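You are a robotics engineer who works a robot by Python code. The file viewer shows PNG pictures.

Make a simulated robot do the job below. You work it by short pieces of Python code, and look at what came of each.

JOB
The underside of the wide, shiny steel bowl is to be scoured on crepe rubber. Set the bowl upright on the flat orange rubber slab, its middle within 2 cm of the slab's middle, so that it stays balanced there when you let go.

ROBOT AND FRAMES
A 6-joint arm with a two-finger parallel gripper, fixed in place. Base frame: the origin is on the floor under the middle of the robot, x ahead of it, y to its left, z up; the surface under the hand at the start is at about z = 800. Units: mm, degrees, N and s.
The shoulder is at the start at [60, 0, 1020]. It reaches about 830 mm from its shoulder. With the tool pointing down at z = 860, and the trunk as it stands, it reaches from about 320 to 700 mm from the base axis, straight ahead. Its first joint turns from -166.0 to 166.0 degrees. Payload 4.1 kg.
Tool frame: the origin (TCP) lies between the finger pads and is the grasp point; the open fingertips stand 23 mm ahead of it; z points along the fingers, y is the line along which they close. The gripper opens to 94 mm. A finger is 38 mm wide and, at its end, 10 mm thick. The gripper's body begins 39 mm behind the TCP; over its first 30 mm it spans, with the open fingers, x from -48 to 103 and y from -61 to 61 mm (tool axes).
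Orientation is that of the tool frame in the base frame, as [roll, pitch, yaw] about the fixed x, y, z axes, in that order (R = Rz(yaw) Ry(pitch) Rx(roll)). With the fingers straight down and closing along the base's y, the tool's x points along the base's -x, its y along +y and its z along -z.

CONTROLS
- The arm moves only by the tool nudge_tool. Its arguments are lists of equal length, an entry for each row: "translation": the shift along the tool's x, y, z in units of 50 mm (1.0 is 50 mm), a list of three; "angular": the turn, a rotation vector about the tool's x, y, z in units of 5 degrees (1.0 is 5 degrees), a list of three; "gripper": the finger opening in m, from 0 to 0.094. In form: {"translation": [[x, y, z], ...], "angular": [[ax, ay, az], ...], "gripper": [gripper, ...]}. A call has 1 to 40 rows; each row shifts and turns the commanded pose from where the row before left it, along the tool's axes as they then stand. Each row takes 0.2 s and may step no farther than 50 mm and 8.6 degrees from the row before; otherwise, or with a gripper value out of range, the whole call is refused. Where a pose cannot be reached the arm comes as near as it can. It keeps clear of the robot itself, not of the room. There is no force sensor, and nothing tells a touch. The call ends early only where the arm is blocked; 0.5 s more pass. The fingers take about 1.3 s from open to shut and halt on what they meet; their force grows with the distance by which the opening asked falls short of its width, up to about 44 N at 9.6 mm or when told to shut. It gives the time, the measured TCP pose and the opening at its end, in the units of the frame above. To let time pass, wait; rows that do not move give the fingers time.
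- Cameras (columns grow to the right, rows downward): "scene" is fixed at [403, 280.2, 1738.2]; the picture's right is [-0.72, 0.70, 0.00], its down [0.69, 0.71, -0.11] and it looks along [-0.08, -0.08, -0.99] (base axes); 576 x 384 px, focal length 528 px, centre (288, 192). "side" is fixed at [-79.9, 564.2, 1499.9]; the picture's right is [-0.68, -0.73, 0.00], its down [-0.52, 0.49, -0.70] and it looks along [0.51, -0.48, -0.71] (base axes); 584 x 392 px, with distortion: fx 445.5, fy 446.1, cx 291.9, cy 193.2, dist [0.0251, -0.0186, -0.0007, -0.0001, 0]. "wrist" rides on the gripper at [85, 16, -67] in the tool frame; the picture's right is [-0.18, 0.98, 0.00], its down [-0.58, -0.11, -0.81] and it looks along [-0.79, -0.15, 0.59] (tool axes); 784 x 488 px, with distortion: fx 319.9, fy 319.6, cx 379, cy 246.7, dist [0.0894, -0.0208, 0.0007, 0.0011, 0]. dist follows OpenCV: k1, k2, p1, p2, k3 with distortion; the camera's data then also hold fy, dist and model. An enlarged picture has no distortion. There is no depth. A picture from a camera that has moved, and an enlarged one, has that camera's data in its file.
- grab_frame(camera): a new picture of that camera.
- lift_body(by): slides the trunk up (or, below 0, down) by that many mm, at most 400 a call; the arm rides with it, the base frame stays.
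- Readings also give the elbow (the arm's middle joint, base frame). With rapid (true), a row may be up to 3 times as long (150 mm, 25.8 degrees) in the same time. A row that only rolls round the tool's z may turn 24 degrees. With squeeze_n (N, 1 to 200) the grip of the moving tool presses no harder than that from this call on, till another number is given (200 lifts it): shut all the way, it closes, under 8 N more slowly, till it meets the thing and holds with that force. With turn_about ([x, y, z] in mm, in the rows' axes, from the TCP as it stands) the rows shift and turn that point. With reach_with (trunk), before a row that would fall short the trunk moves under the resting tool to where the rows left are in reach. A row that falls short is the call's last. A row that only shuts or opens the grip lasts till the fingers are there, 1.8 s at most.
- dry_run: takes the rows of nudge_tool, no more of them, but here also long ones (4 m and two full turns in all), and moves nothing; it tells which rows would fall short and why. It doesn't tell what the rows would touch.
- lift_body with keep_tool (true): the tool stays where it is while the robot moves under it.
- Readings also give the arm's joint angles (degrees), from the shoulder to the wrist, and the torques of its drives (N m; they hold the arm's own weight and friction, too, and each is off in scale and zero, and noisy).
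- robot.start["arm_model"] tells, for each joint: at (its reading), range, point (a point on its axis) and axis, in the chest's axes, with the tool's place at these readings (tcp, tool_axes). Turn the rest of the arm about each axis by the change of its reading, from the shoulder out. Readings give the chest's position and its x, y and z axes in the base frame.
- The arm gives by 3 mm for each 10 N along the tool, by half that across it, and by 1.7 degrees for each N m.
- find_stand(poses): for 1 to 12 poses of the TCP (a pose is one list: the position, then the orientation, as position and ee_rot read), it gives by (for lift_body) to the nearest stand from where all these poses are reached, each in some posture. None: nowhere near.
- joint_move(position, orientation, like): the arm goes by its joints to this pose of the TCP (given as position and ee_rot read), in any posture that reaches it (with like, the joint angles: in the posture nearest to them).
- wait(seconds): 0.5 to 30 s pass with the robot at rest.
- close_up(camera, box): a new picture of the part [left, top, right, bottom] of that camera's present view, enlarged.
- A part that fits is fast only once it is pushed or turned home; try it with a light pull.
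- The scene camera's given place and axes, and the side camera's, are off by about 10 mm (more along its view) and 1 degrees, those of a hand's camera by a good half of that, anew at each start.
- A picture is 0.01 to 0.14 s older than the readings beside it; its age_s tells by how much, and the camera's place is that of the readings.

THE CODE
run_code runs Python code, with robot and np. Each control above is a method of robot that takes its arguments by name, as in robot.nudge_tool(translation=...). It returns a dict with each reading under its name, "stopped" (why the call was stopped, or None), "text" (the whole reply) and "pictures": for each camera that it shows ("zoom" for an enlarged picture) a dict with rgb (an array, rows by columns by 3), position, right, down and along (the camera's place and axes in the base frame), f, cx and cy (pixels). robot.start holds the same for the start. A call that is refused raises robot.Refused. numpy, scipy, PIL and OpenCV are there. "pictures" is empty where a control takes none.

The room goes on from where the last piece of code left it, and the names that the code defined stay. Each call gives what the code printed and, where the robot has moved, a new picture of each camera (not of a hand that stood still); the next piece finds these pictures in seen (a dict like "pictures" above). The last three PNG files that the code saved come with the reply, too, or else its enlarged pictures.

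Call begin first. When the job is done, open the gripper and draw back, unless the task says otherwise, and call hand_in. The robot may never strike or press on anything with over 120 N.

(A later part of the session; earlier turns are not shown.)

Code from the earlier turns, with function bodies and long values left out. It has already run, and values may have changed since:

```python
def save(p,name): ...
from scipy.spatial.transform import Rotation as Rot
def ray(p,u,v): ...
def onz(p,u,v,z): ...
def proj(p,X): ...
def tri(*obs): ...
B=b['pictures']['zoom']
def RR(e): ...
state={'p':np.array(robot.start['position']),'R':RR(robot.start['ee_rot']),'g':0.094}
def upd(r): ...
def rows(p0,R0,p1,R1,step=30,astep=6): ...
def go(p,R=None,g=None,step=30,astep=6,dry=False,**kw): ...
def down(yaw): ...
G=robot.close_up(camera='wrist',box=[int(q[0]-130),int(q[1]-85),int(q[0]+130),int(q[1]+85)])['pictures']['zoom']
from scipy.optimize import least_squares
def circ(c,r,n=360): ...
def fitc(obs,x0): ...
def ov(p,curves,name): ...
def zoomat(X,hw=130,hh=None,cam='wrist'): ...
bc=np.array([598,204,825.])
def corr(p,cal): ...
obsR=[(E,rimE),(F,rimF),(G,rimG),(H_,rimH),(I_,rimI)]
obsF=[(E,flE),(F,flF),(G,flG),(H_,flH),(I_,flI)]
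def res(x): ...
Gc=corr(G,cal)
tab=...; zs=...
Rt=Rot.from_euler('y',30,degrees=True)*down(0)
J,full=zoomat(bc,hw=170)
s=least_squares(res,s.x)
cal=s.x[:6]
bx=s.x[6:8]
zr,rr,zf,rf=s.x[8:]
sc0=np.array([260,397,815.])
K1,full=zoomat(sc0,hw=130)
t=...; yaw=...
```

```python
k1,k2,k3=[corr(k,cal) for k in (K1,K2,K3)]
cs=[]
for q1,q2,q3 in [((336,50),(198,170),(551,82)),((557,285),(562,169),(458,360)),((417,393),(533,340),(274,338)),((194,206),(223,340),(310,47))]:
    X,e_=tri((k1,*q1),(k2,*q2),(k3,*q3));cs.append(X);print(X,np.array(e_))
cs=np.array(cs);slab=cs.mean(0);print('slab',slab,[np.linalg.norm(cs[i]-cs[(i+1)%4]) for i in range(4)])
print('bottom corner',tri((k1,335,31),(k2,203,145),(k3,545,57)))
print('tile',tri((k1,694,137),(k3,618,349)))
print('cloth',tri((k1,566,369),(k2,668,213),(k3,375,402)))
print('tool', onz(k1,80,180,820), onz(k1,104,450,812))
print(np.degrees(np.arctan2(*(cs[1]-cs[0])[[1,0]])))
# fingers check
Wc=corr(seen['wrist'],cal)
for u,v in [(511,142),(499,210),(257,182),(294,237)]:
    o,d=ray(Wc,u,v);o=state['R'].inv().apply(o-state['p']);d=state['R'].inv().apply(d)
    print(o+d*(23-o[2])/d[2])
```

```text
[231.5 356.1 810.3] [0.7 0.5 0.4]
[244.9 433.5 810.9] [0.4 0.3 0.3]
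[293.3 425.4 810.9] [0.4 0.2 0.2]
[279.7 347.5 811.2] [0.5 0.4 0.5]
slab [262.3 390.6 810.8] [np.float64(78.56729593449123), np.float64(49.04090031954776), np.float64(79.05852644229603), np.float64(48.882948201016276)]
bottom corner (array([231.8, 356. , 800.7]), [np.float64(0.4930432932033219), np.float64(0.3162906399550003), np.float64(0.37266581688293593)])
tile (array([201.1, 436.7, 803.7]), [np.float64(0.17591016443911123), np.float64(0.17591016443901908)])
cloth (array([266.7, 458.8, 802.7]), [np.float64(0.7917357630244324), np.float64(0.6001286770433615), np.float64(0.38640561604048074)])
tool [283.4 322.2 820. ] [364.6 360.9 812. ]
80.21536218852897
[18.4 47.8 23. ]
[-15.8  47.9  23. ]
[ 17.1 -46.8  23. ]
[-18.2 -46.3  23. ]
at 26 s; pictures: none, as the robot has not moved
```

```python
def gpose(c,zT,az,tilt=14,rad=51.5):
    u=-np.array([np.cos(np.radians(az)),np.sin(np.radians(az)),0]);t=np.radians(tilt);Z=np.array([0,0,1.])
    z=-u*np.sin(t)-Z*np.cos(t); y=u*np.cos(t)-Z*np.sin(t); x=np.cross(y,z)
    return np.array([c[0],c[1],zT])+u*rad, Rot.from_matrix(np.stack([x,y,z],1))
pg,Rg=gpose(bx,843,19); pp,Rp=gpose(slab,854,56)
print(pg,Rg.as_euler('xyz',degrees=True),pp,Rp.as_euler('xyz',degrees=True))
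print(robot.find_stand(poses=[[*pg,*Rg.as_euler('xyz',degrees=True)],[*pp,*Rp.as_euler('xyz',degrees=True)]])['text'])
go([300,310,965],down(100))
pre=pg-Rg.apply([0,0,100])
go(pre,Rg,g=0.034,dry=True)
go(pre,Rg,g=0.034)
pre=pg-Rg.apply([0,0,45])
go(pre,Rg,step=15)
upd(robot.wait(seconds=0.5))
L,full=zoomat([*bx,830],hw=200)
ov(corr(L,cal),[(circ([*bx,zr],rr,90),(255,0,0)),(circ([*bx,zf],rf,90),(0,0,255))],'L.png')
save(robot.close_up(camera='side',box=[155,105,285,205])['pictures']['zoom'],'c.png')
```

```text
[538.7 185.9 843. ] [-166.    0.  -71.] [233.5 347.9 854. ] [-166.    0.  -34.]
by: 0.0
pos [299.4, 310.6, 964.4] rot [-179.7, 0.2, -79.8] gap 94.0 stopped None j [-52.3, 12.2, 0.0, 115.3, -0.1, 52.2, -47.8] tq [-1.03, -11.45, -0.45, -7.15, -0.13, 0.08, 0.32]
every row is in reach
pos [514.5, 177.6, 940.1] rot [-166.3, -0.2, -71.0] gap 33.4 stopped None j [-21.5, 23.8, 0.0, 104.2, -1.2, 38.5, -86.7] tq [-1.2, -15.47, -0.7, -7.37, -0.15, -0.38, 0.32]
pos [529.0, 182.6, 886.1] rot [-166.0, 0.0, -71.0] gap 33.4 stopped None j [-21.4, 31.6, 0.0, 102.7, -1.1, 31.7, -86.7] tq [-0.8, -17.13, -0.47, -6.61, 0.05, -0.38, 0.22]
at 31 s; pictures: scene, wrist, side, L.png, c.png
```

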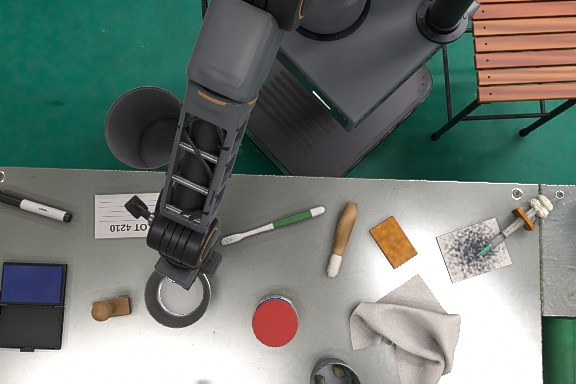

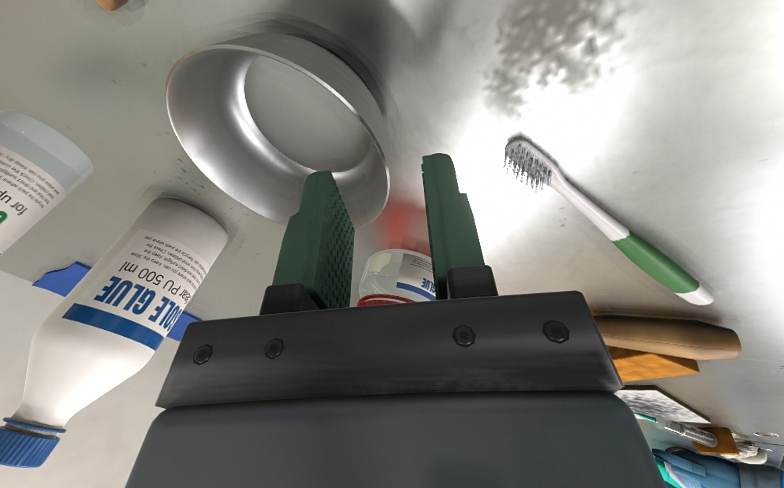

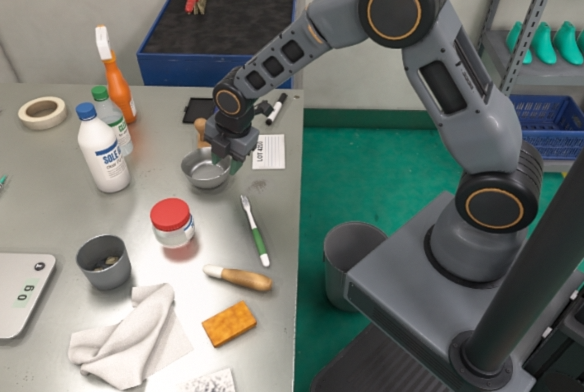

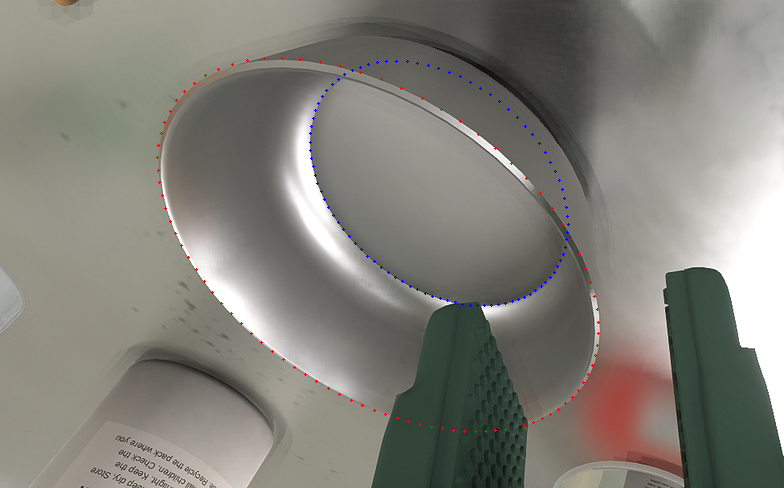

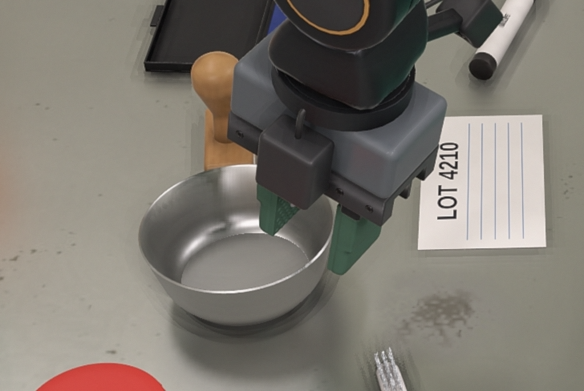

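```python
go(pg,Rg,step=8)
upd(robot.wait(seconds=0.5))
print(state['p']-pg)
L,full=zoomat([*bx,830],hw=200)
ov(corr(L,cal),[(circ([*bx,zr],rr,90),(255,0,0)),(circ([*bx,zf],rf,90),(0,0,255))],'L.png')
save(robot.close_up(camera='side',box=[155,105,285,205])['pictures']['zoom'],'c.png')
```

```text
pos [539.8, 185.7, 842.5] rot [-166.0, 0.0, -71.0] gap 33.4 stopped None j [-21.4, 38.1, 0.0, 100.5, -1.3, 27.4, -86.5] tq [-1.24, -17.71, -0.5, -6.77, -0.18, -0.37, 0.3]
[ 1.1 -0.1 -0.3]
at 33 s; pictures: scene, wrist, side, L.png, c.png
```

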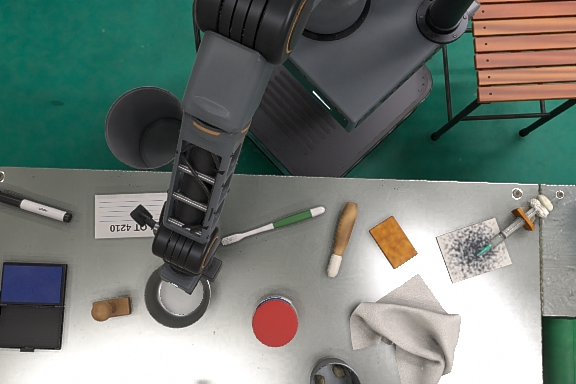

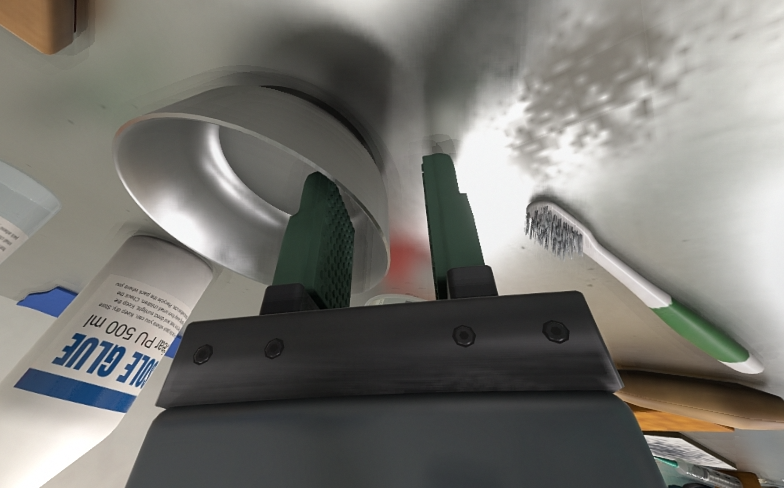

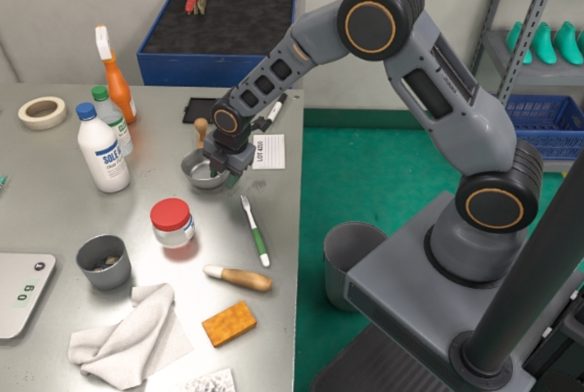

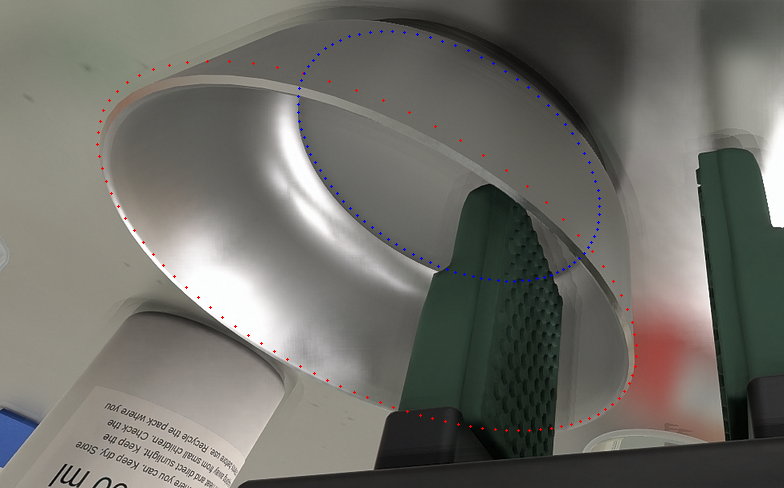

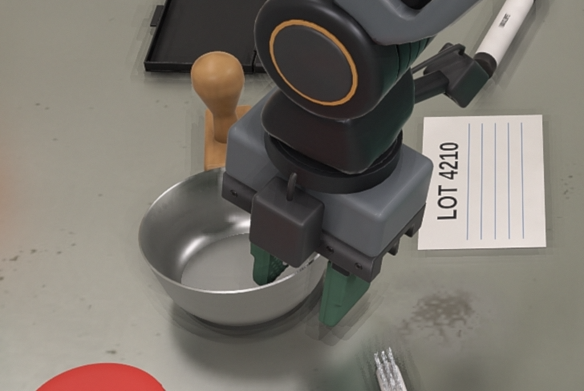

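```python
L0=L
def grip(g,**kw):
    state['g']=g
    r=upd(robot.nudge_tool(translation=[[0,0,0]],angular=[[0,0,0]],gripper=[g],**kw))
    print('pos',r['position'],'rot',r['ee_rot'],'gap',r['finger_gap'],'stopped',r['stopped'],'tq',r['joint torques']);return r
grip(0.016)
grip(0.0)
r=upd(robot.wait(seconds=1));print(r['text'])
L1,full=zoomat([*bx,830],hw=200)
ov(corr(L1,cal),[(circ([*bx,zr],rr,90),(255,0,0)),(circ([*bx,zf],rf,90),(0,0,255))],'L.png')
save(robot.close_up(camera='side',box=[155,105,285,205])['pictures']['zoom'],'c.png')
```

```text
pos [539.8, 185.8, 842.6] rot [-166.0, 0.0, -71.0] gap 15.6 stopped None tq [-0.89, -17.6, -0.69, -6.46, -0.05, -0.33, 0.25]
pos [539.4, 185.1, 844.5] rot [-165.4, 0.0, -71.0] gap 6.2 stopped None tq [-0.63, -16.47, -0.55, -5.08, -0.04, 0.1, 0.22]
t: 35.6
position: [539.1, 184.9, 844.5]
ee_rot: [-165.4, 0.0, -71.0]
finger_gap: 6.2
joint angles: [-21.4, 37.8, 0.0, 101.0, -1.3, 26.7, -86.5]
joint torques: [-0.83, -15.78, -0.42, -5.53, -0.06, 0.3, 0.27]
elbow: [265.1, 80.4, 1246.1]
trunk travel left (down, up): [-450.0, 140.0]
chest position: [-0.4, 0.7, 1018.8]
chest axes: [[1.0, 0.0, 0.0001], [0.0, 1.0, -0.0001], [-0.0001, 0.0001, 1.0]]
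at 36 s; pictures: scene, wrist, side, L.png, c.png
```

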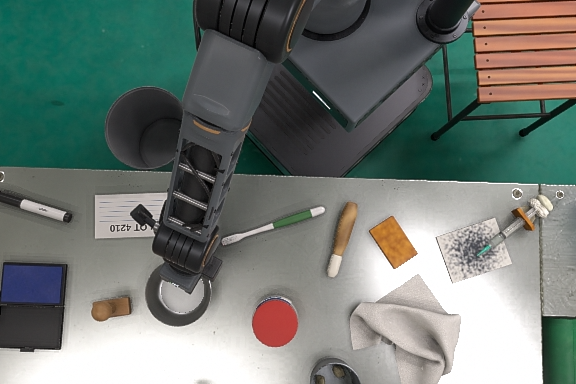

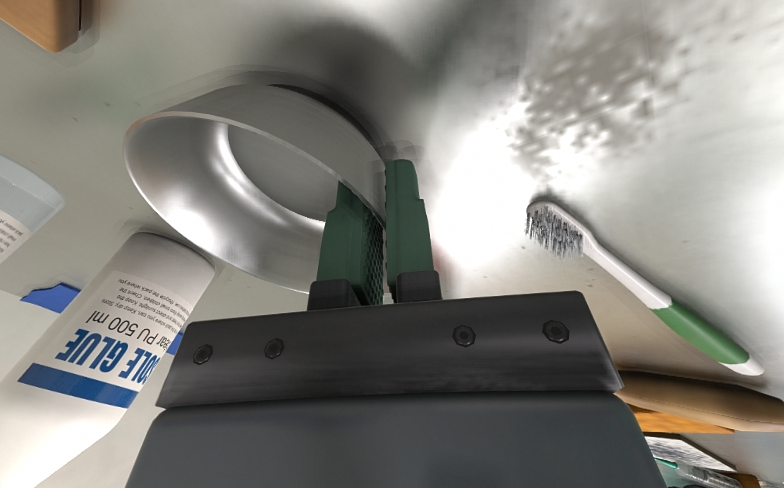

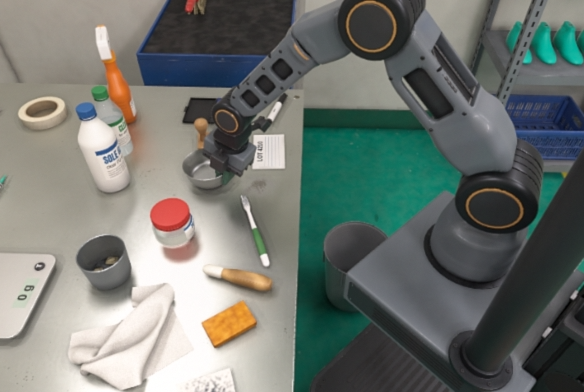

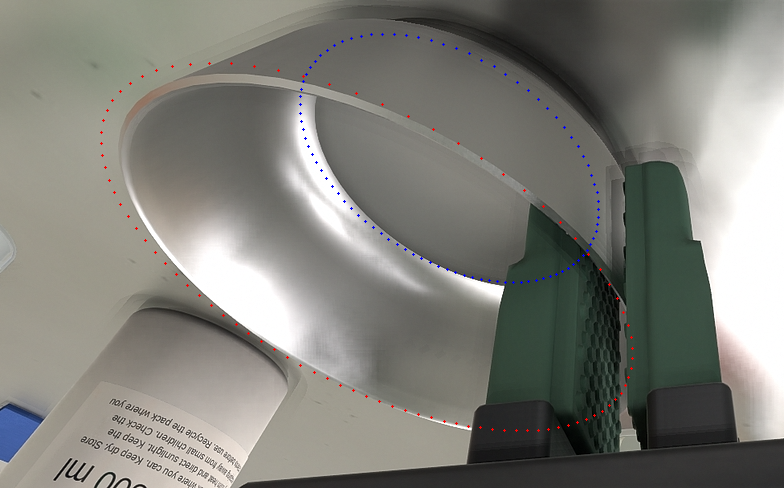

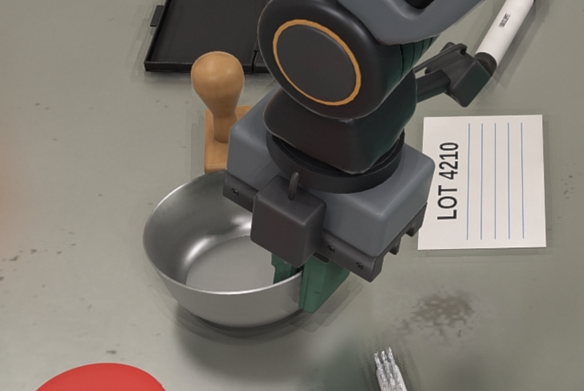

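```python
p_grasp=state['p'].copy();R_grasp=state['R']
go(state['p']+[0,0,30],step=6)
r=upd(robot.wait(seconds=1));print(r['text'])
L2=robot.close_up(camera='wrist',box=[80,60,480,309])['pictures']['zoom'];save(L2,'L.png')
C2=robot.close_up(camera='side',box=[155,105,285,205])['pictures']['zoom'];save(C2,'c.png')
```

```text
pos [539.5, 184.7, 872.2] rot [-166.0, 0.1, -70.9] gap 6.2 stopped None j [-21.3, 34.6, 0.0, 100.3, -1.1, 31.2, -86.8] tq [-1.45, -16.74, -0.52, -7.42, -0.07, -0.33, 0.28]
t: 37.9
position: [539.7, 184.8, 871.8]
ee_rot: [-166.0, 0.1, -70.9]
finger_gap: 6.2
joint angles: [-21.3, 34.7, 0.0, 100.3, -1.1, 31.1, -86.8]
joint torques: [-0.94, -17.52, -0.7, -7.31, -0.1, -0.35, 0.25]
elbow: [253.5, 74.5, 1258.7]
trunk travel left (down, up): [-450.0, 140.0]
chest position: [-0.2, 0.7, 1018.8]
chest axes: [[1.0, 0.0, -0.0001], [0.0, 1.0, -0.0001], [0.0001, 0.0001, 1.0]]
at 38 s; pictures: scene, wrist, side, L.png, c.png
```

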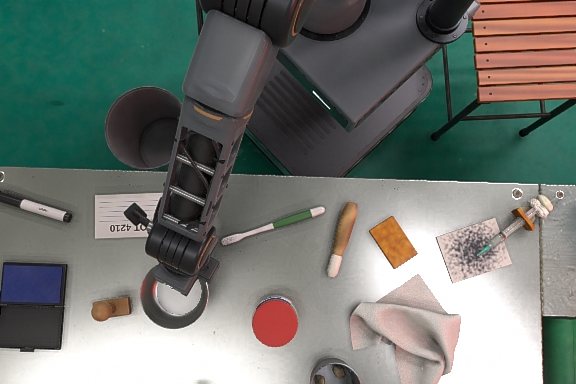

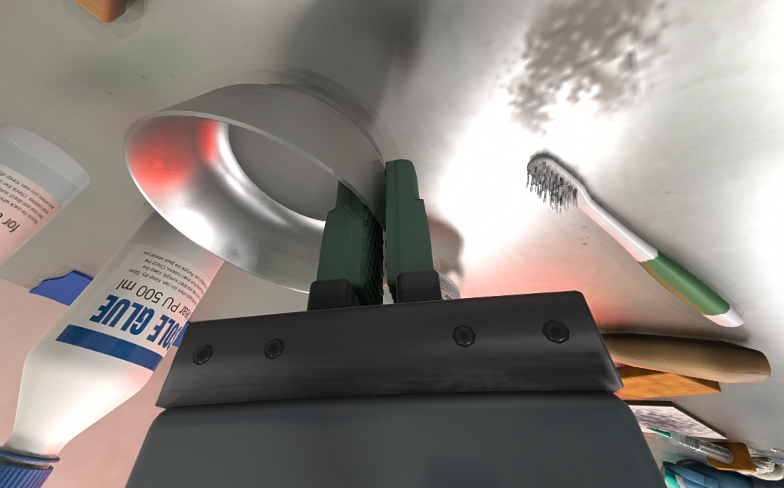

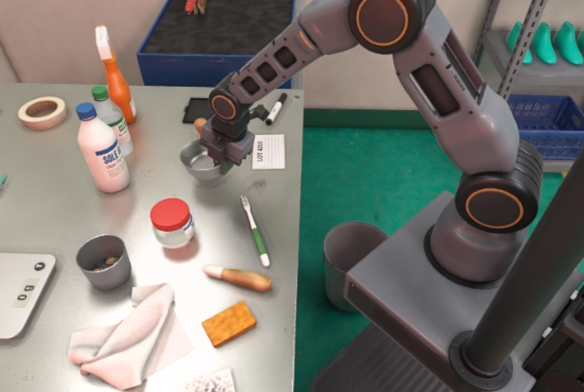

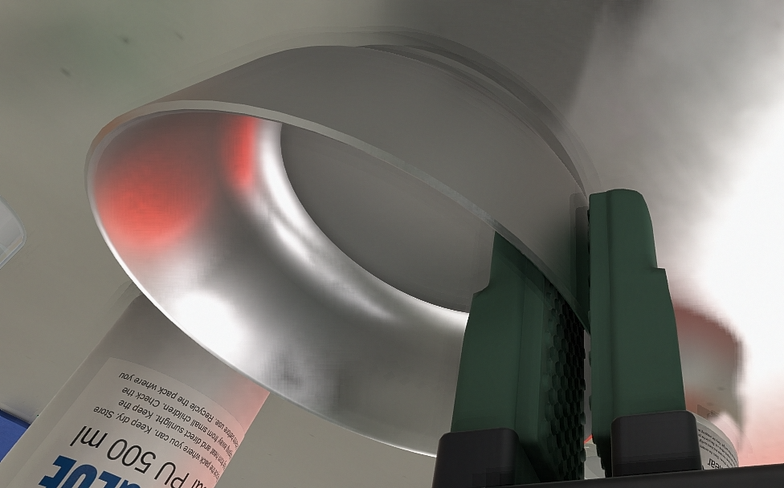

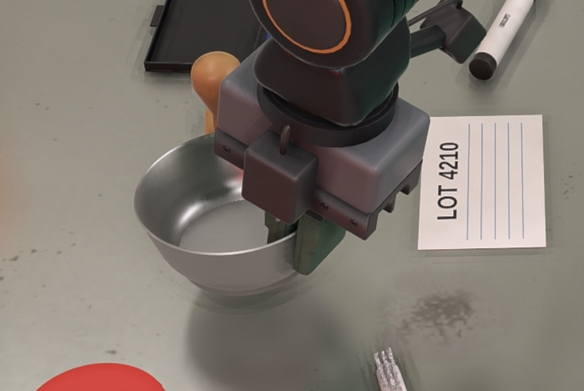

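```python
def onplane(p,u,v,c,n):
    o,d=ray(p,u,v);return o+d*((c-o)@n)/(d@n)
def model(x):
    c=x[:3];Rb=Rot.from_rotvec(np.radians([x[3],x[4],0]));return c,Rb
def curves(x,n=720):
    c,Rb=model(x)
    return c+Rb.apply(circ([0,0,0],rr,n)), c+Rb.apply(circ([0,0,zf-zr],rf,n))
def pdist(P,q):
    i=np.argmin(np.linalg.norm(P-q,axis=1));t=P[(i+1)%len(P)]-P[i-1];t/=np.linalg.norm(t);e=q-P[i]
    return e[0]*t[1]-e[1]*t[0]
def fitpose(p,rp,fp,x0):
    def f(x):
        a_,b_=curves(x);Pa=proj(p,a_);Pb=proj(p,b_)
        return np.array([pdist(Pa,np.array(q)) for q in rp]+[pdist(Pb,np.array(q)) for q in fp])
    s=least_squares(f,x0,diff_step=None);return s.x,s.fun
l0=corr(L0,cal);l1=corr(L1,cal);l2=corr(L2,cal)
x0,f0=fitpose(l0,[(99,145),(200,75),(300,84),(400,119),(500,176),(600,266),(635,355),(150,255),(250,337),(380,405),(590,425)],[(298,96),(330,187),(435,270)],[*bx,zr,0,0]);print(x0,f0)
x1,f1=fitpose(l1,[(119,152),(215,74),(300,81),(400,112),(500,170),(600,262),(160,253),(250,337),(380,405),(465,429)],[(315,98),(345,190),(500,286)],[*bx,zr,0,0]);print(x1,f1)
x2,f2=fitpose(l2,[(85,178),(180,100),(300,117),(400,157),(500,222),(140,294),(270,391),(435,456)],[(282,125),(320,223),(468,313)],[*bx,zr+28,0,0]);print(x2,f2)
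for p,x,n in ((l0,x0,'a.png'),(l1,x1,'b.png'),(l2,x2,'c.png')):
    a_,b_=curves(x,90);ov(p,[(a_,(0,255,0)),(b_,(0,0,255))],n)
```

```text
[586.9 203.7 845.8  -0.3  -0.1] [-0.5  1.7 -0.5 -0.5 -0.2 -1.7  2.  -0.1  2.5  0.3 -2.  -1.8  1.1 -2.1]
[584.6 203.5 845.4   0.4   0.3] [ 1.4  0.4 -0.2 -1.8  0.6  1.8 -2.4 -3.2 -0.5  1.4  0.3  3.5  1.5]
[583.4 202.3 874.1  -0.8   1.4] [ 1.6 -0.4 -0.4 -0.5  1.2 -3.3  0.2  0.9 -0.6  2.3 -0.7]
at 38 s; pictures: a.png, b.png, c.png
```

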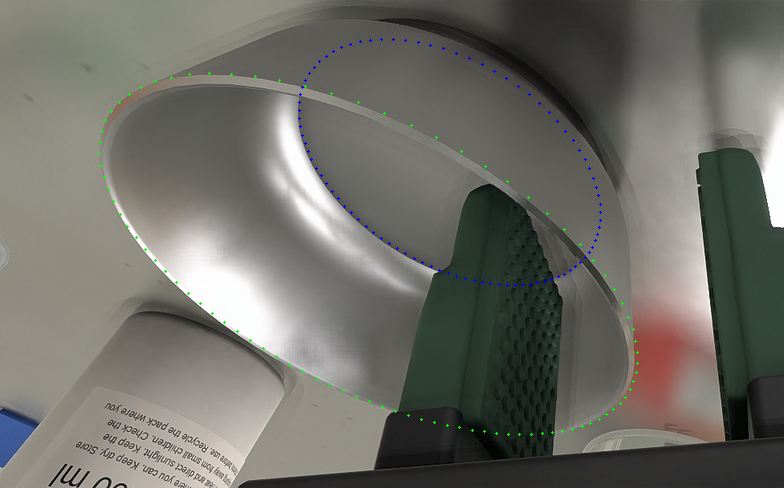

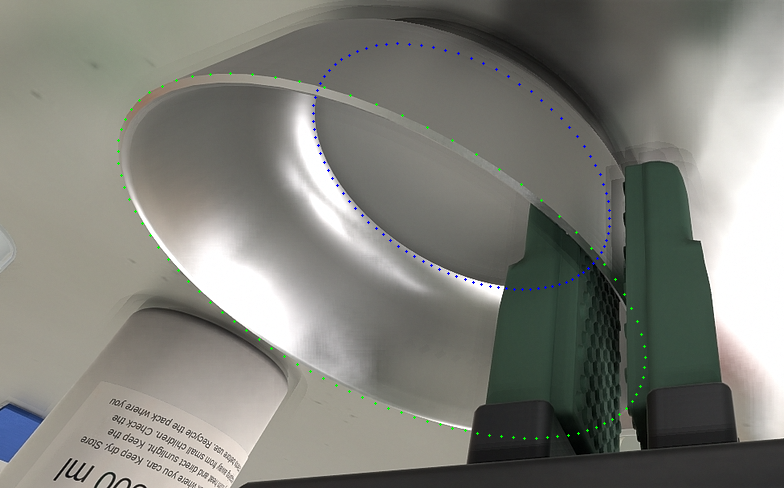

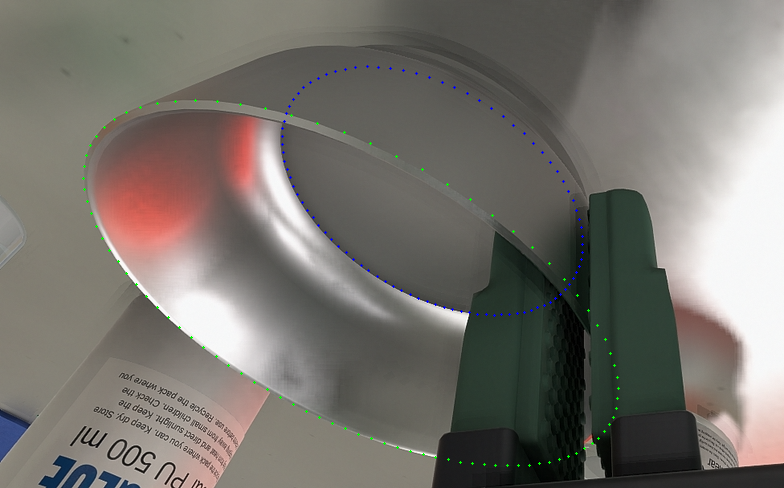

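```python
cb=np.array([584,202.7,873.8]);Rb=Rot.from_rotvec(np.radians([-0.4,1.2,0]))
off=state['R'].inv().apply(cb-state['p']); Rlev=Rb.inv()*state['R']
print(off,Rlev.as_euler('xyz',degrees=True))
def hold(c,dyaw):
    R=Rot.from_euler('z',dyaw,degrees=True)*Rlev
    return np.array(c,float)-R.apply(off),R
zplace=845.6+11
go(*hold([580,202,965],0),step=15)
go(*hold([420,290,965],18),step=20,astep=3)
go(*hold([slab[0],slab[1],965],37),step=20,astep=3)
go(*hold([slab[0],slab[1],zplace+40],37),step=12)
r=upd(robot.wait(seconds=1));print(r['text'])
L3=robot.close_up(camera='wrist',box=[80,0,480,309])['pictures']['zoom']
def rect(cs): return np.concatenate([np.linspace(cs[i],cs[(i+1)%4],20) for i in range(4)])
def held():
    c=state['p']+state['R'].apply(off);return c
a_,b_=curves([*held(),0,0],90)
print(held())
ov(corr(L3,cal),[(a_,(0,255,0)),(b_,(0,0,255)),(rect(cs),(255,0,0))],'L.png')
save(robot.close_up(camera='side',box=[160,245,310,365])['pictures']['zoom'],'c.png')
```

```text
[ -2.4 -46.8   9.6] [-164.7    0.1  -70.9]
pos [535.9, 184.4, 962.9] rot [-165.0, 0.0, -71.0] gap 6.2 stopped None j [-21.4, 24.6, 0.0, 98.8, -1.0, 41.7, -86.9] tq [-1.26, -15.52, -0.82, -8.32, -0.14, -0.34, 0.29]
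pos [383.0, 260.0, 961.1] rot [-164.6, -0.3, -53.1] gap 6.2 stopped None j [-39.0, 9.4, 0.0, 120.8, -1.2, 34.4, -87.2] tq [-0.39, -11.32, -0.54, -7.84, -0.04, -0.35, 0.21]
pos [237.2, 349.4, 960.9] rot [-164.8, 0.2, -33.8] gap 6.1 stopped None j [-63.9, 5.6, 0.0, 125.3, -3.3, 33.9, -79.8] tq [-1.14, -10.3, -0.65, -7.99, -0.04, -0.45, 0.24]
pos [239.0, 348.2, 894.8] rot [-164.8, 0.2, -33.9] gap 6.1 stopped None j [-63.6, 14.5, 0.0, 128.3, -4.7, 22.1, -78.3] tq [-1.35, -11.47, -0.69, -6.3, -0.15, -0.47, 0.28]
t: 46.8
position: [239.5, 349.7, 894.7]
ee_rot: [-164.8, 0.2, -33.9]
finger_gap: 6.1
joint angles: [-63.7, 14.6, 0.0, 128.3, -4.8, 22.1, -78.2]
joint torques: [-0.96, -12.21, -0.7, -6.33, -0.1, -0.39, 0.23]
elbow: [111.3, 102.6, 1310.9]
trunk travel left (down, up): [-450.0, 140.0]
chest position: [-0.3, 0.8, 1018.8]
chest axes: [[1.0, 0.0, 0.0], [0.0, 1.0, -0.0002], [0.0, 0.0002, 1.0]]
[264.1 390.6 897.7]
at 47 s; pictures: scene, wrist, side, L.png, c.png
```

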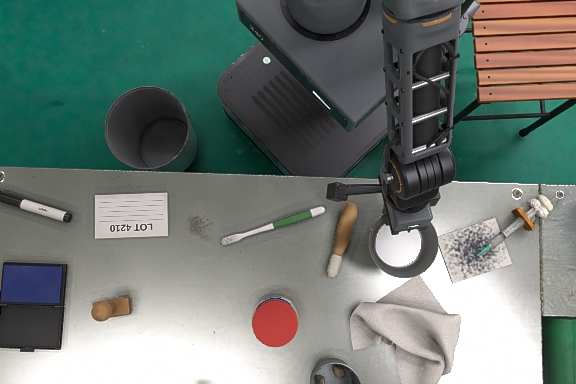

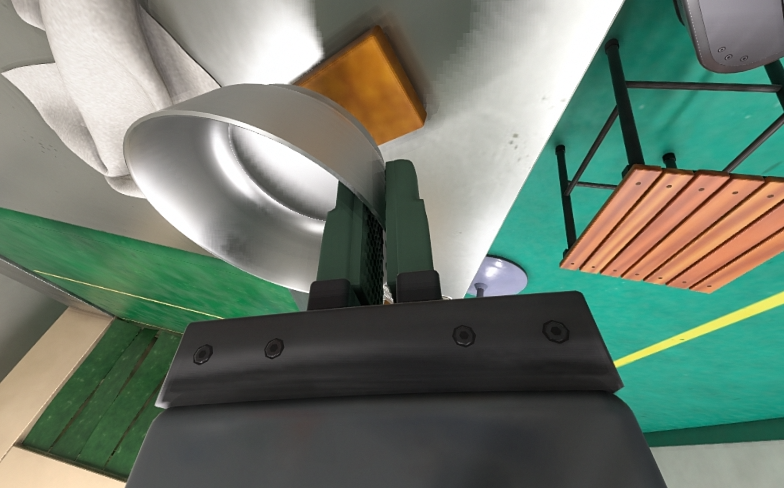

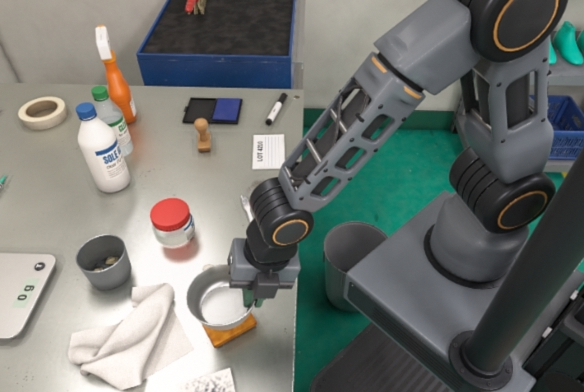

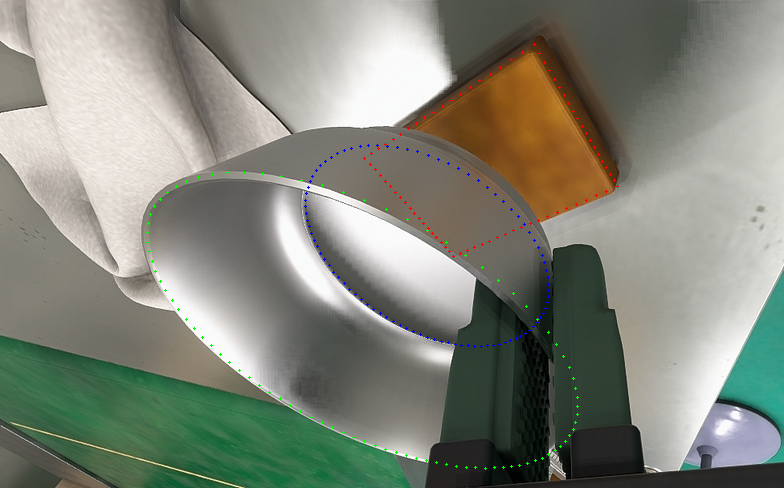

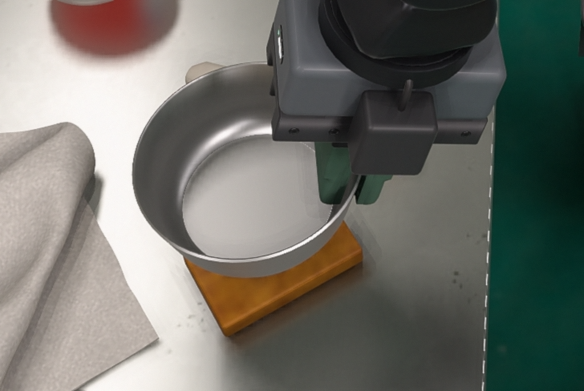

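```python
go(*hold([slab[0],slab[1],zplace+7],37),step=6)
upd(robot.wait(seconds=0.7));print(held())
def rel(d,n=1):
    t=(state['R'].inv().apply(d)/50/n).tolist()
    robot.nudge_tool(translation=[t]*n,angular=[[0,0,0]]*n,gripper=[state['g']]*n)
    r=upd(robot.wait(seconds=0.5))
    print(held(),r['ee_rot'],r['joint torques'],r['finger_gap'])
e_=slab-held();rel([e_[0],e_[1],-2])
for i in range(2): rel([0,0,-2])
L3=robot.close_up(camera='wrist',box=[80,0,480,309])['pictures']['zoom']
a_,b_=curves([*held(),0,0],90)
ov(corr(L3,cal),[(a_,(0,255,0)),(b_,(0,0,255)),(rect(cs),(255,0,0))],'L.png')
save(robot.close_up(camera='side',box=[160,255,310,375])['pictures']['zoom'],'c.png')
```

```text
pos [237.3, 349.1, 861.5] rot [-164.3, 0.0, -33.8] gap 6.1 stopped None j [-63.9, 19.7, 0.0, 129.2, -7.4, 15.7, -75.3] tq [-1.35, -12.86, -0.49, -5.62, 0.0, -0.34, 0.2]
[261.6 389.9 865.2]
[263.6 390.1 862.9] [-164.3, 0.0, -33.8] [-0.81, -12.77, -0.55, -5.85, -0.11, -0.41, 0.22] 6.1
[262.2 391.4 860. ] [-164.3, 0.0, -33.7] [-1.1, -12.77, -0.63, -5.77, -0.1, -0.35, 0.27] 6.1
[262.5 391.7 858.2] [-164.4, 0.0, -33.7] [-1.07, -13.04, -0.55, -5.83, -0.1, -0.39, 0.25] 6.1
at 52 s; pictures: scene, wrist, side, L.png, c.png
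```

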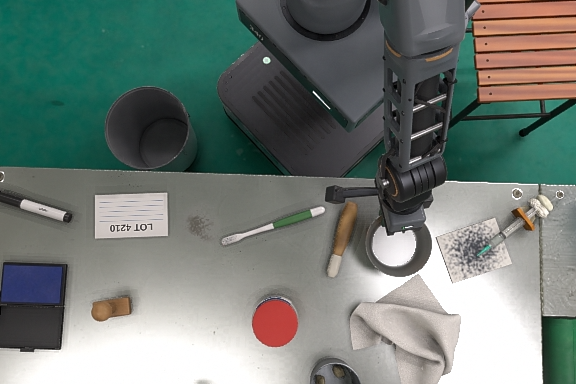

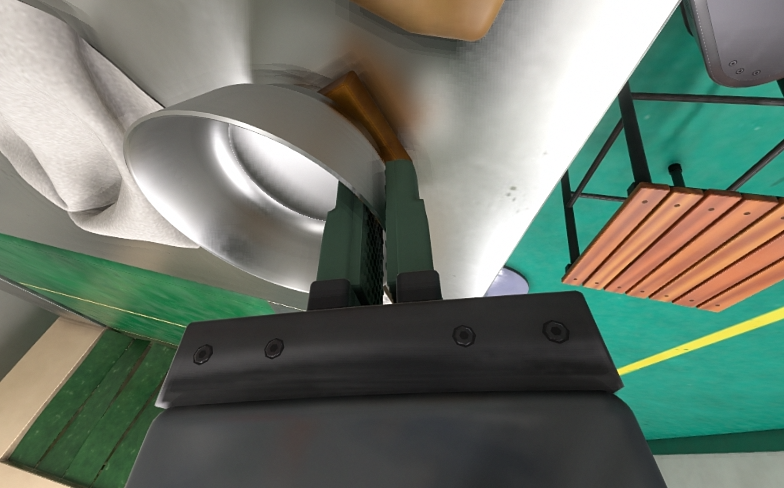

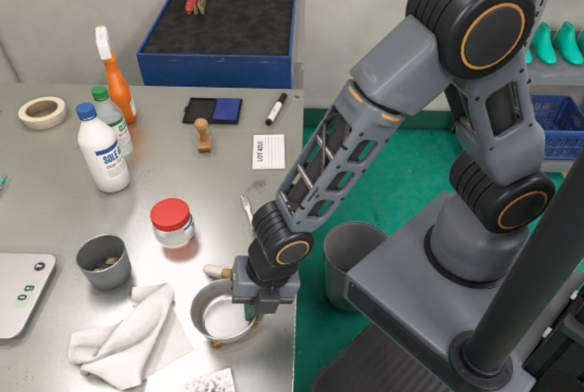

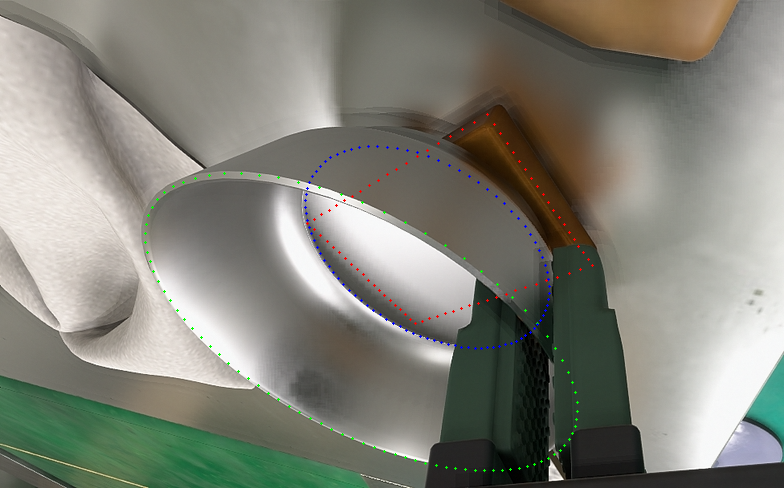

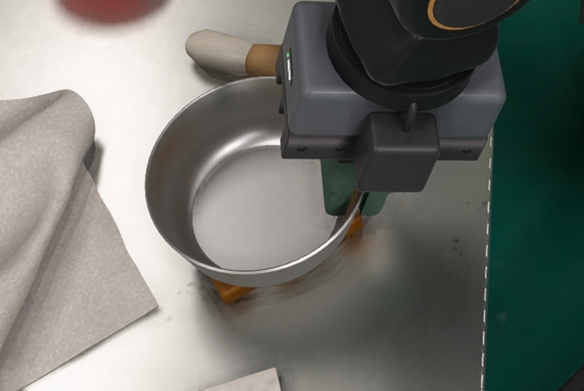

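```python
for i in range(4):
    rel([0,0,-1.2])
    tq=state['last']['joint torques']
    if tq[5]>-0.2 or tq[3]>-5.1: print('touch');break
```

```text
[262.5 391.8 858.1] [-164.1, 0.1, -33.7] [-1.02, -11.62, -0.49, -4.97, -0.03, -0.3, 0.25] 6.2
touch
at 53 s; pictures: scene, wrist, side
```

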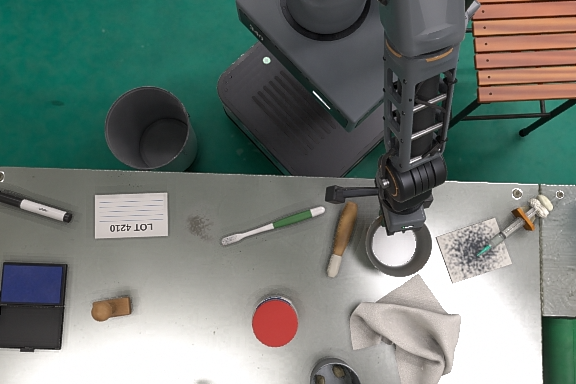

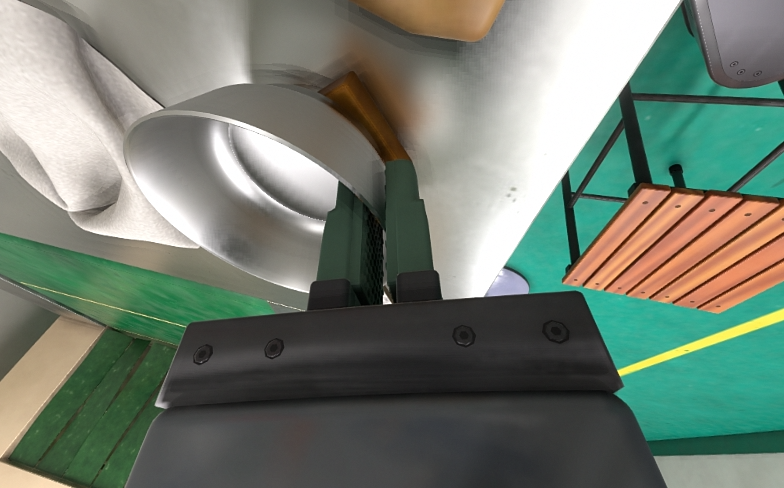

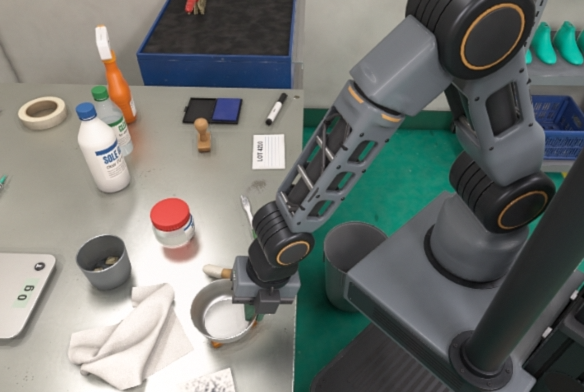

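```python
rel([0,0,-1.0])
if held()[2]>857.3:
    grip(0.012); grip(0.020); grip(0.032)
    r=upd(robot.wait(seconds=1.5));print(r['text'])
L4=robot.close_up(camera='wrist',box=[80,0,480,309])['pictures']['zoom'];save(L4,'L.png')
save(robot.close_up(camera='side',box=[160,255,310,375])['pictures']['zoom'],'c.png')
```

```text
[262.5 391.8 858.1] [-164.1, 0.1, -33.7] [-0.79, -11.16, -0.55, -5.28, -0.1, -0.21, 0.26] 6.2
pos [237.3, 351.0, 853.3] rot [-164.1, 0.1, -33.7] gap 12.3 stopped None tq [-1.09, -12.24, -0.69, -5.47, -0.15, -0.4, 0.29]
pos [237.3, 351.2, 853.0] rot [-164.1, 0.1, -33.7] gap 20.3 stopped None tq [-0.8, -12.8, -0.83, -5.43, -0.07, -0.33, 0.18]
pos [237.2, 351.3, 852.9] rot [-164.1, 0.1, -33.7] gap 32.2 stopped None tq [-0.99, -12.69, -0.58, -5.41, -0.07, -0.31, 0.21]
t: 57.8
position: [237.2, 351.3, 852.9]
ee_rot: [-164.1, 0.1, -33.7]
finger_gap: 32.2
joint angles: [-64.0, 21.2, 0.0, 129.1, -8.7, 14.2, -74.0]
joint torques: [-0.91, -12.65, -0.58, -5.37, -0.07, -0.34, 0.27]
elbow: [123.5, 131.0, 1297.0]
trunk travel left (down, up): [-450.0, 140.0]
chest position: [-0.3, 0.7, 1018.8]
chest axes: [[1.0, 0.0, 0.0], [0.0, 1.0, -0.0001], [0.0, 0.0001, 1.0]]
at 58 s; pictures: scene, wrist, side, L.png, c.png
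```

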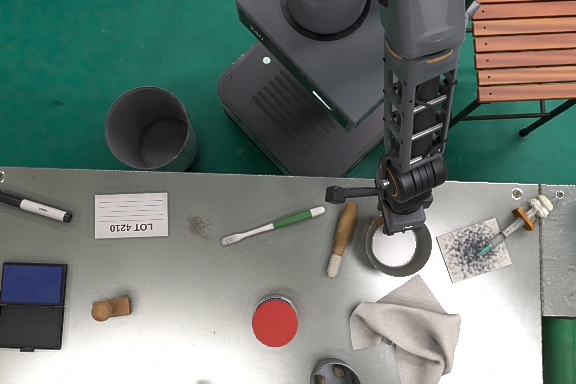

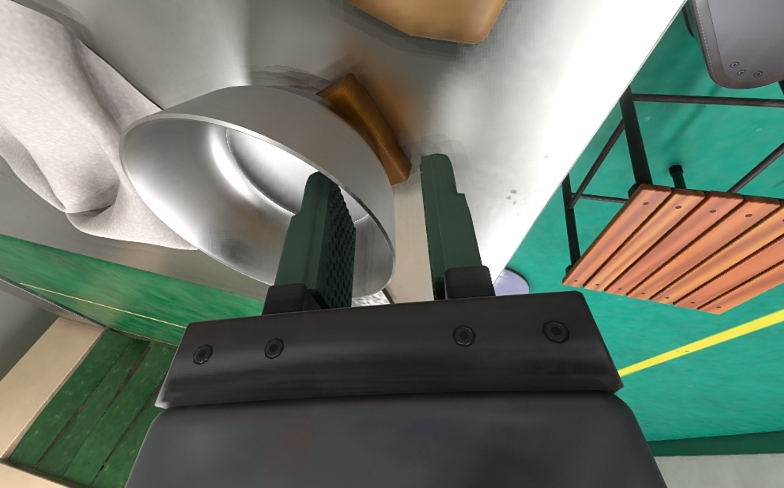

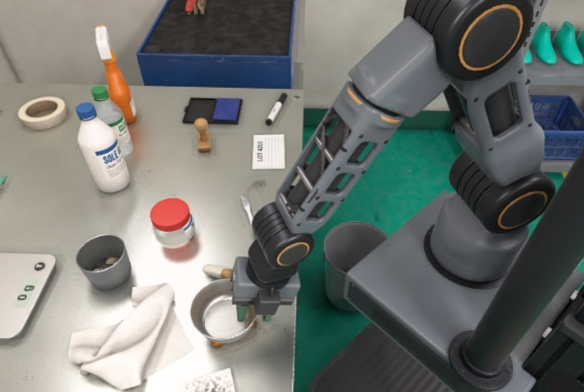

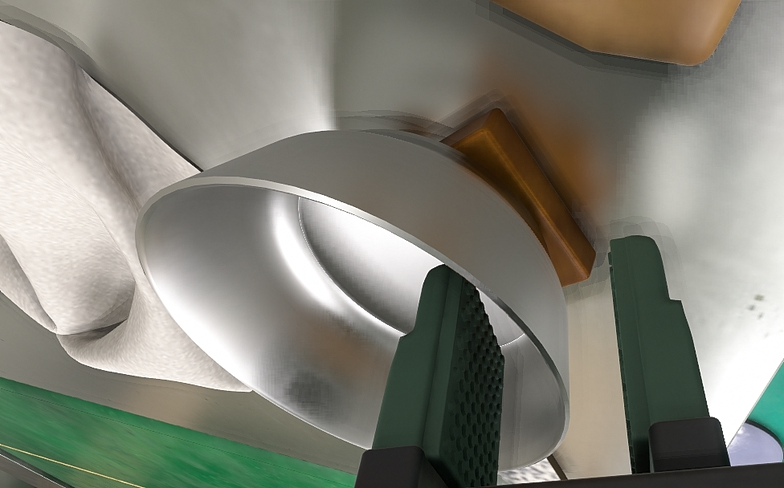

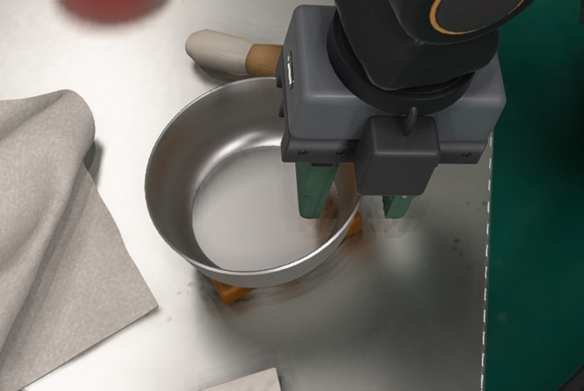

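```python
go(state['p']-state['R'].apply([0,0,45])+[0,0,8],step=8)
go(state['p']+[0,0,65],step=20)
t=slab[:2]-85*np.array([np.cos(np.radians(80)),np.sin(np.radians(80))])
go([t[0]+25,t[1]+10,960],down(95),g=0.094)
upd(robot.wait(seconds=3))
M1,full=zoomat([*slab[:2],835],hw=150)
a_,b_=curves([slab[0],slab[1],857.5,0,0],90)
ov(corr(M1,cal),[(a_,(0,255,0)),(b_,(0,0,255)),(rect(cs),(255,0,0))],'M1.png')
go([400,230,1080],down(20))
upd(robot.wait(seconds=5))
B2=robot.close_up(camera='scene',box=[340,195,460,295])['pictures']['zoom'];save(B2,'b.png')
D2=robot.close_up(camera='side',box=[180,270,290,360])['pictures']['zoom'];save(D2,'d.png')
```

```text
pos [231.3, 340.5, 903.5] rot [-164.1, 0.1, -33.8] gap 32.2 stopped None j [-64.4, 11.5, 0.0, 130.7, -5.8, 22.3, -76.7] tq [-1.22, -10.75, -0.42, -6.59, -0.04, -0.24, 0.31]
pos [230.5, 339.7, 968.3] rot [-164.1, 0.1, -33.7] gap 32.2 stopped None j [-64.2, 2.9, 0.0, 127.4, -3.8, 34.1, -79.1] tq [-1.57, -9.26, -0.32, -7.6, -0.11, -0.37, 0.28]
pos [274.5, 318.6, 961.2] rot [180.0, -0.2, -85.0] gap 93.9 stopped None j [-56.1, 11.3, 0.0, 117.1, -0.2, 51.8, -38.8] tq [-1.26, -11.66, -0.44, -6.8, -0.12, -0.02, 0.26]
pos [399.6, 228.7, 1079.8] rot [179.9, -0.2, -160.3] gap 93.9 stopped None j [-33.8, 7.7, 0.0, 100.2, 0.2, 72.4, 13.9] tq [-1.35, -11.36, -0.57, -8.03, -0.01, 0.0, 0.2]
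at 74 s; pictures: scene, wrist, side, M1.png, b.png, d.png
```

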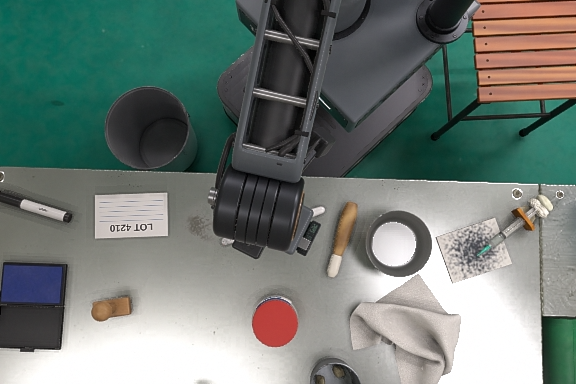

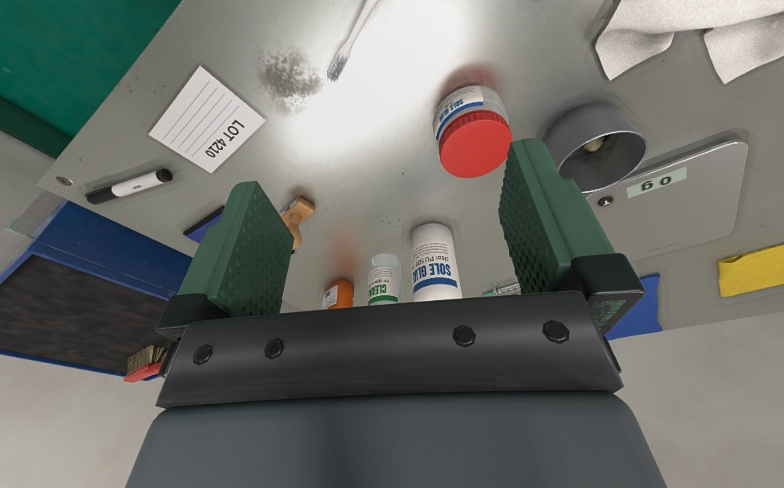

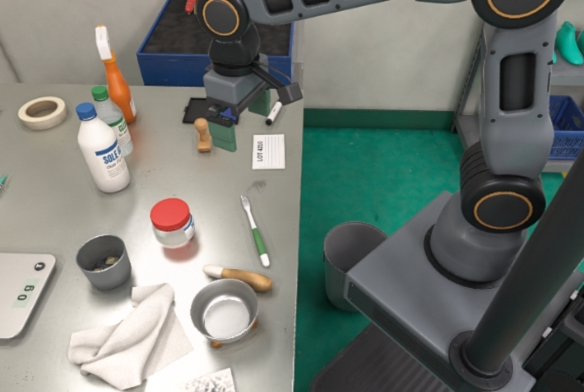

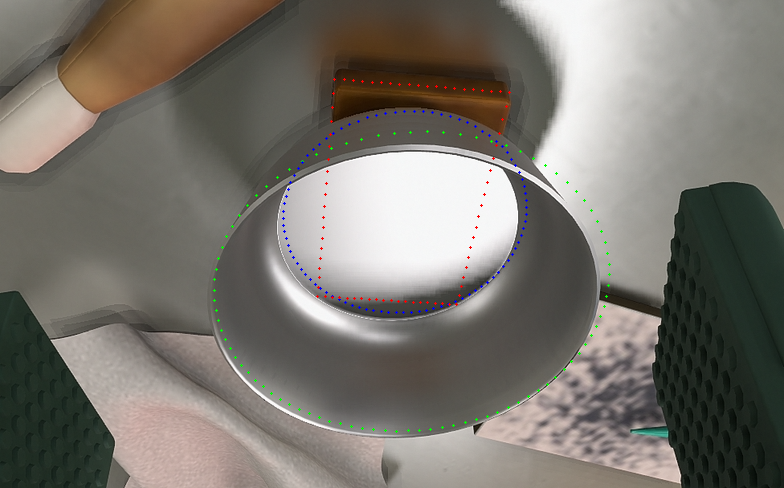

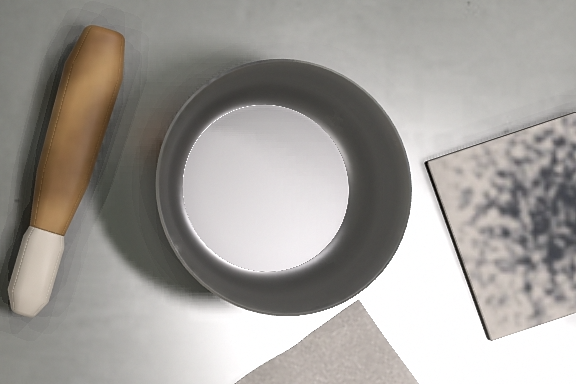

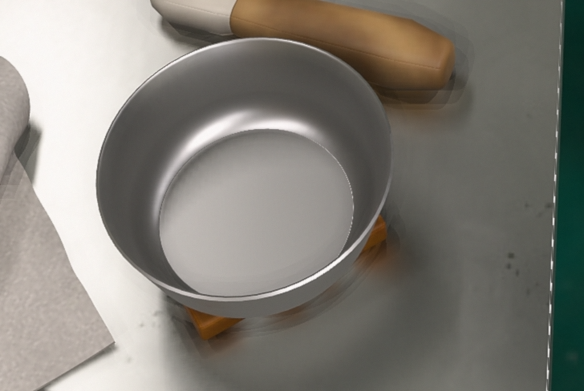

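```python
x,f=fitpose(corr(M1,cal),[(208,290),(600,285),(410,144),(395,438),(290,176),(540,180),(270,398),(530,403)],[(277,228),(518,218),(395,320)],[slab[0],slab[1],857,0,0]);print(x,f)
c_,Rb_=model(x);foot=c_+Rb_.apply([0,0,-46]);print('foot-slab',foot-slab)
s_scene=np.mean([onz(B,*q,812) for q in [(168,138),(261,79),(358,227),(268,286)]],0)
print('scene offset',onz(B2,266,188,819)-s_scene, onz(B2,284,187,857)-s_scene)
```

```text
[264.4 393.3 858.2   0.1   0.5] [-0.5  0.1  0.  -0.2  0.6 -0.6  3.5 -3.1 -1.7  2.   0.2]
foot-slab [1.7 2.8 1.4]
scene offset [2.2 1.7 7. ] [ 2.1  1.9 45. ]
at 74 s; pictures: none, as the robot has not moved
```

Request:
hand_in()

```text
Handed in.
```

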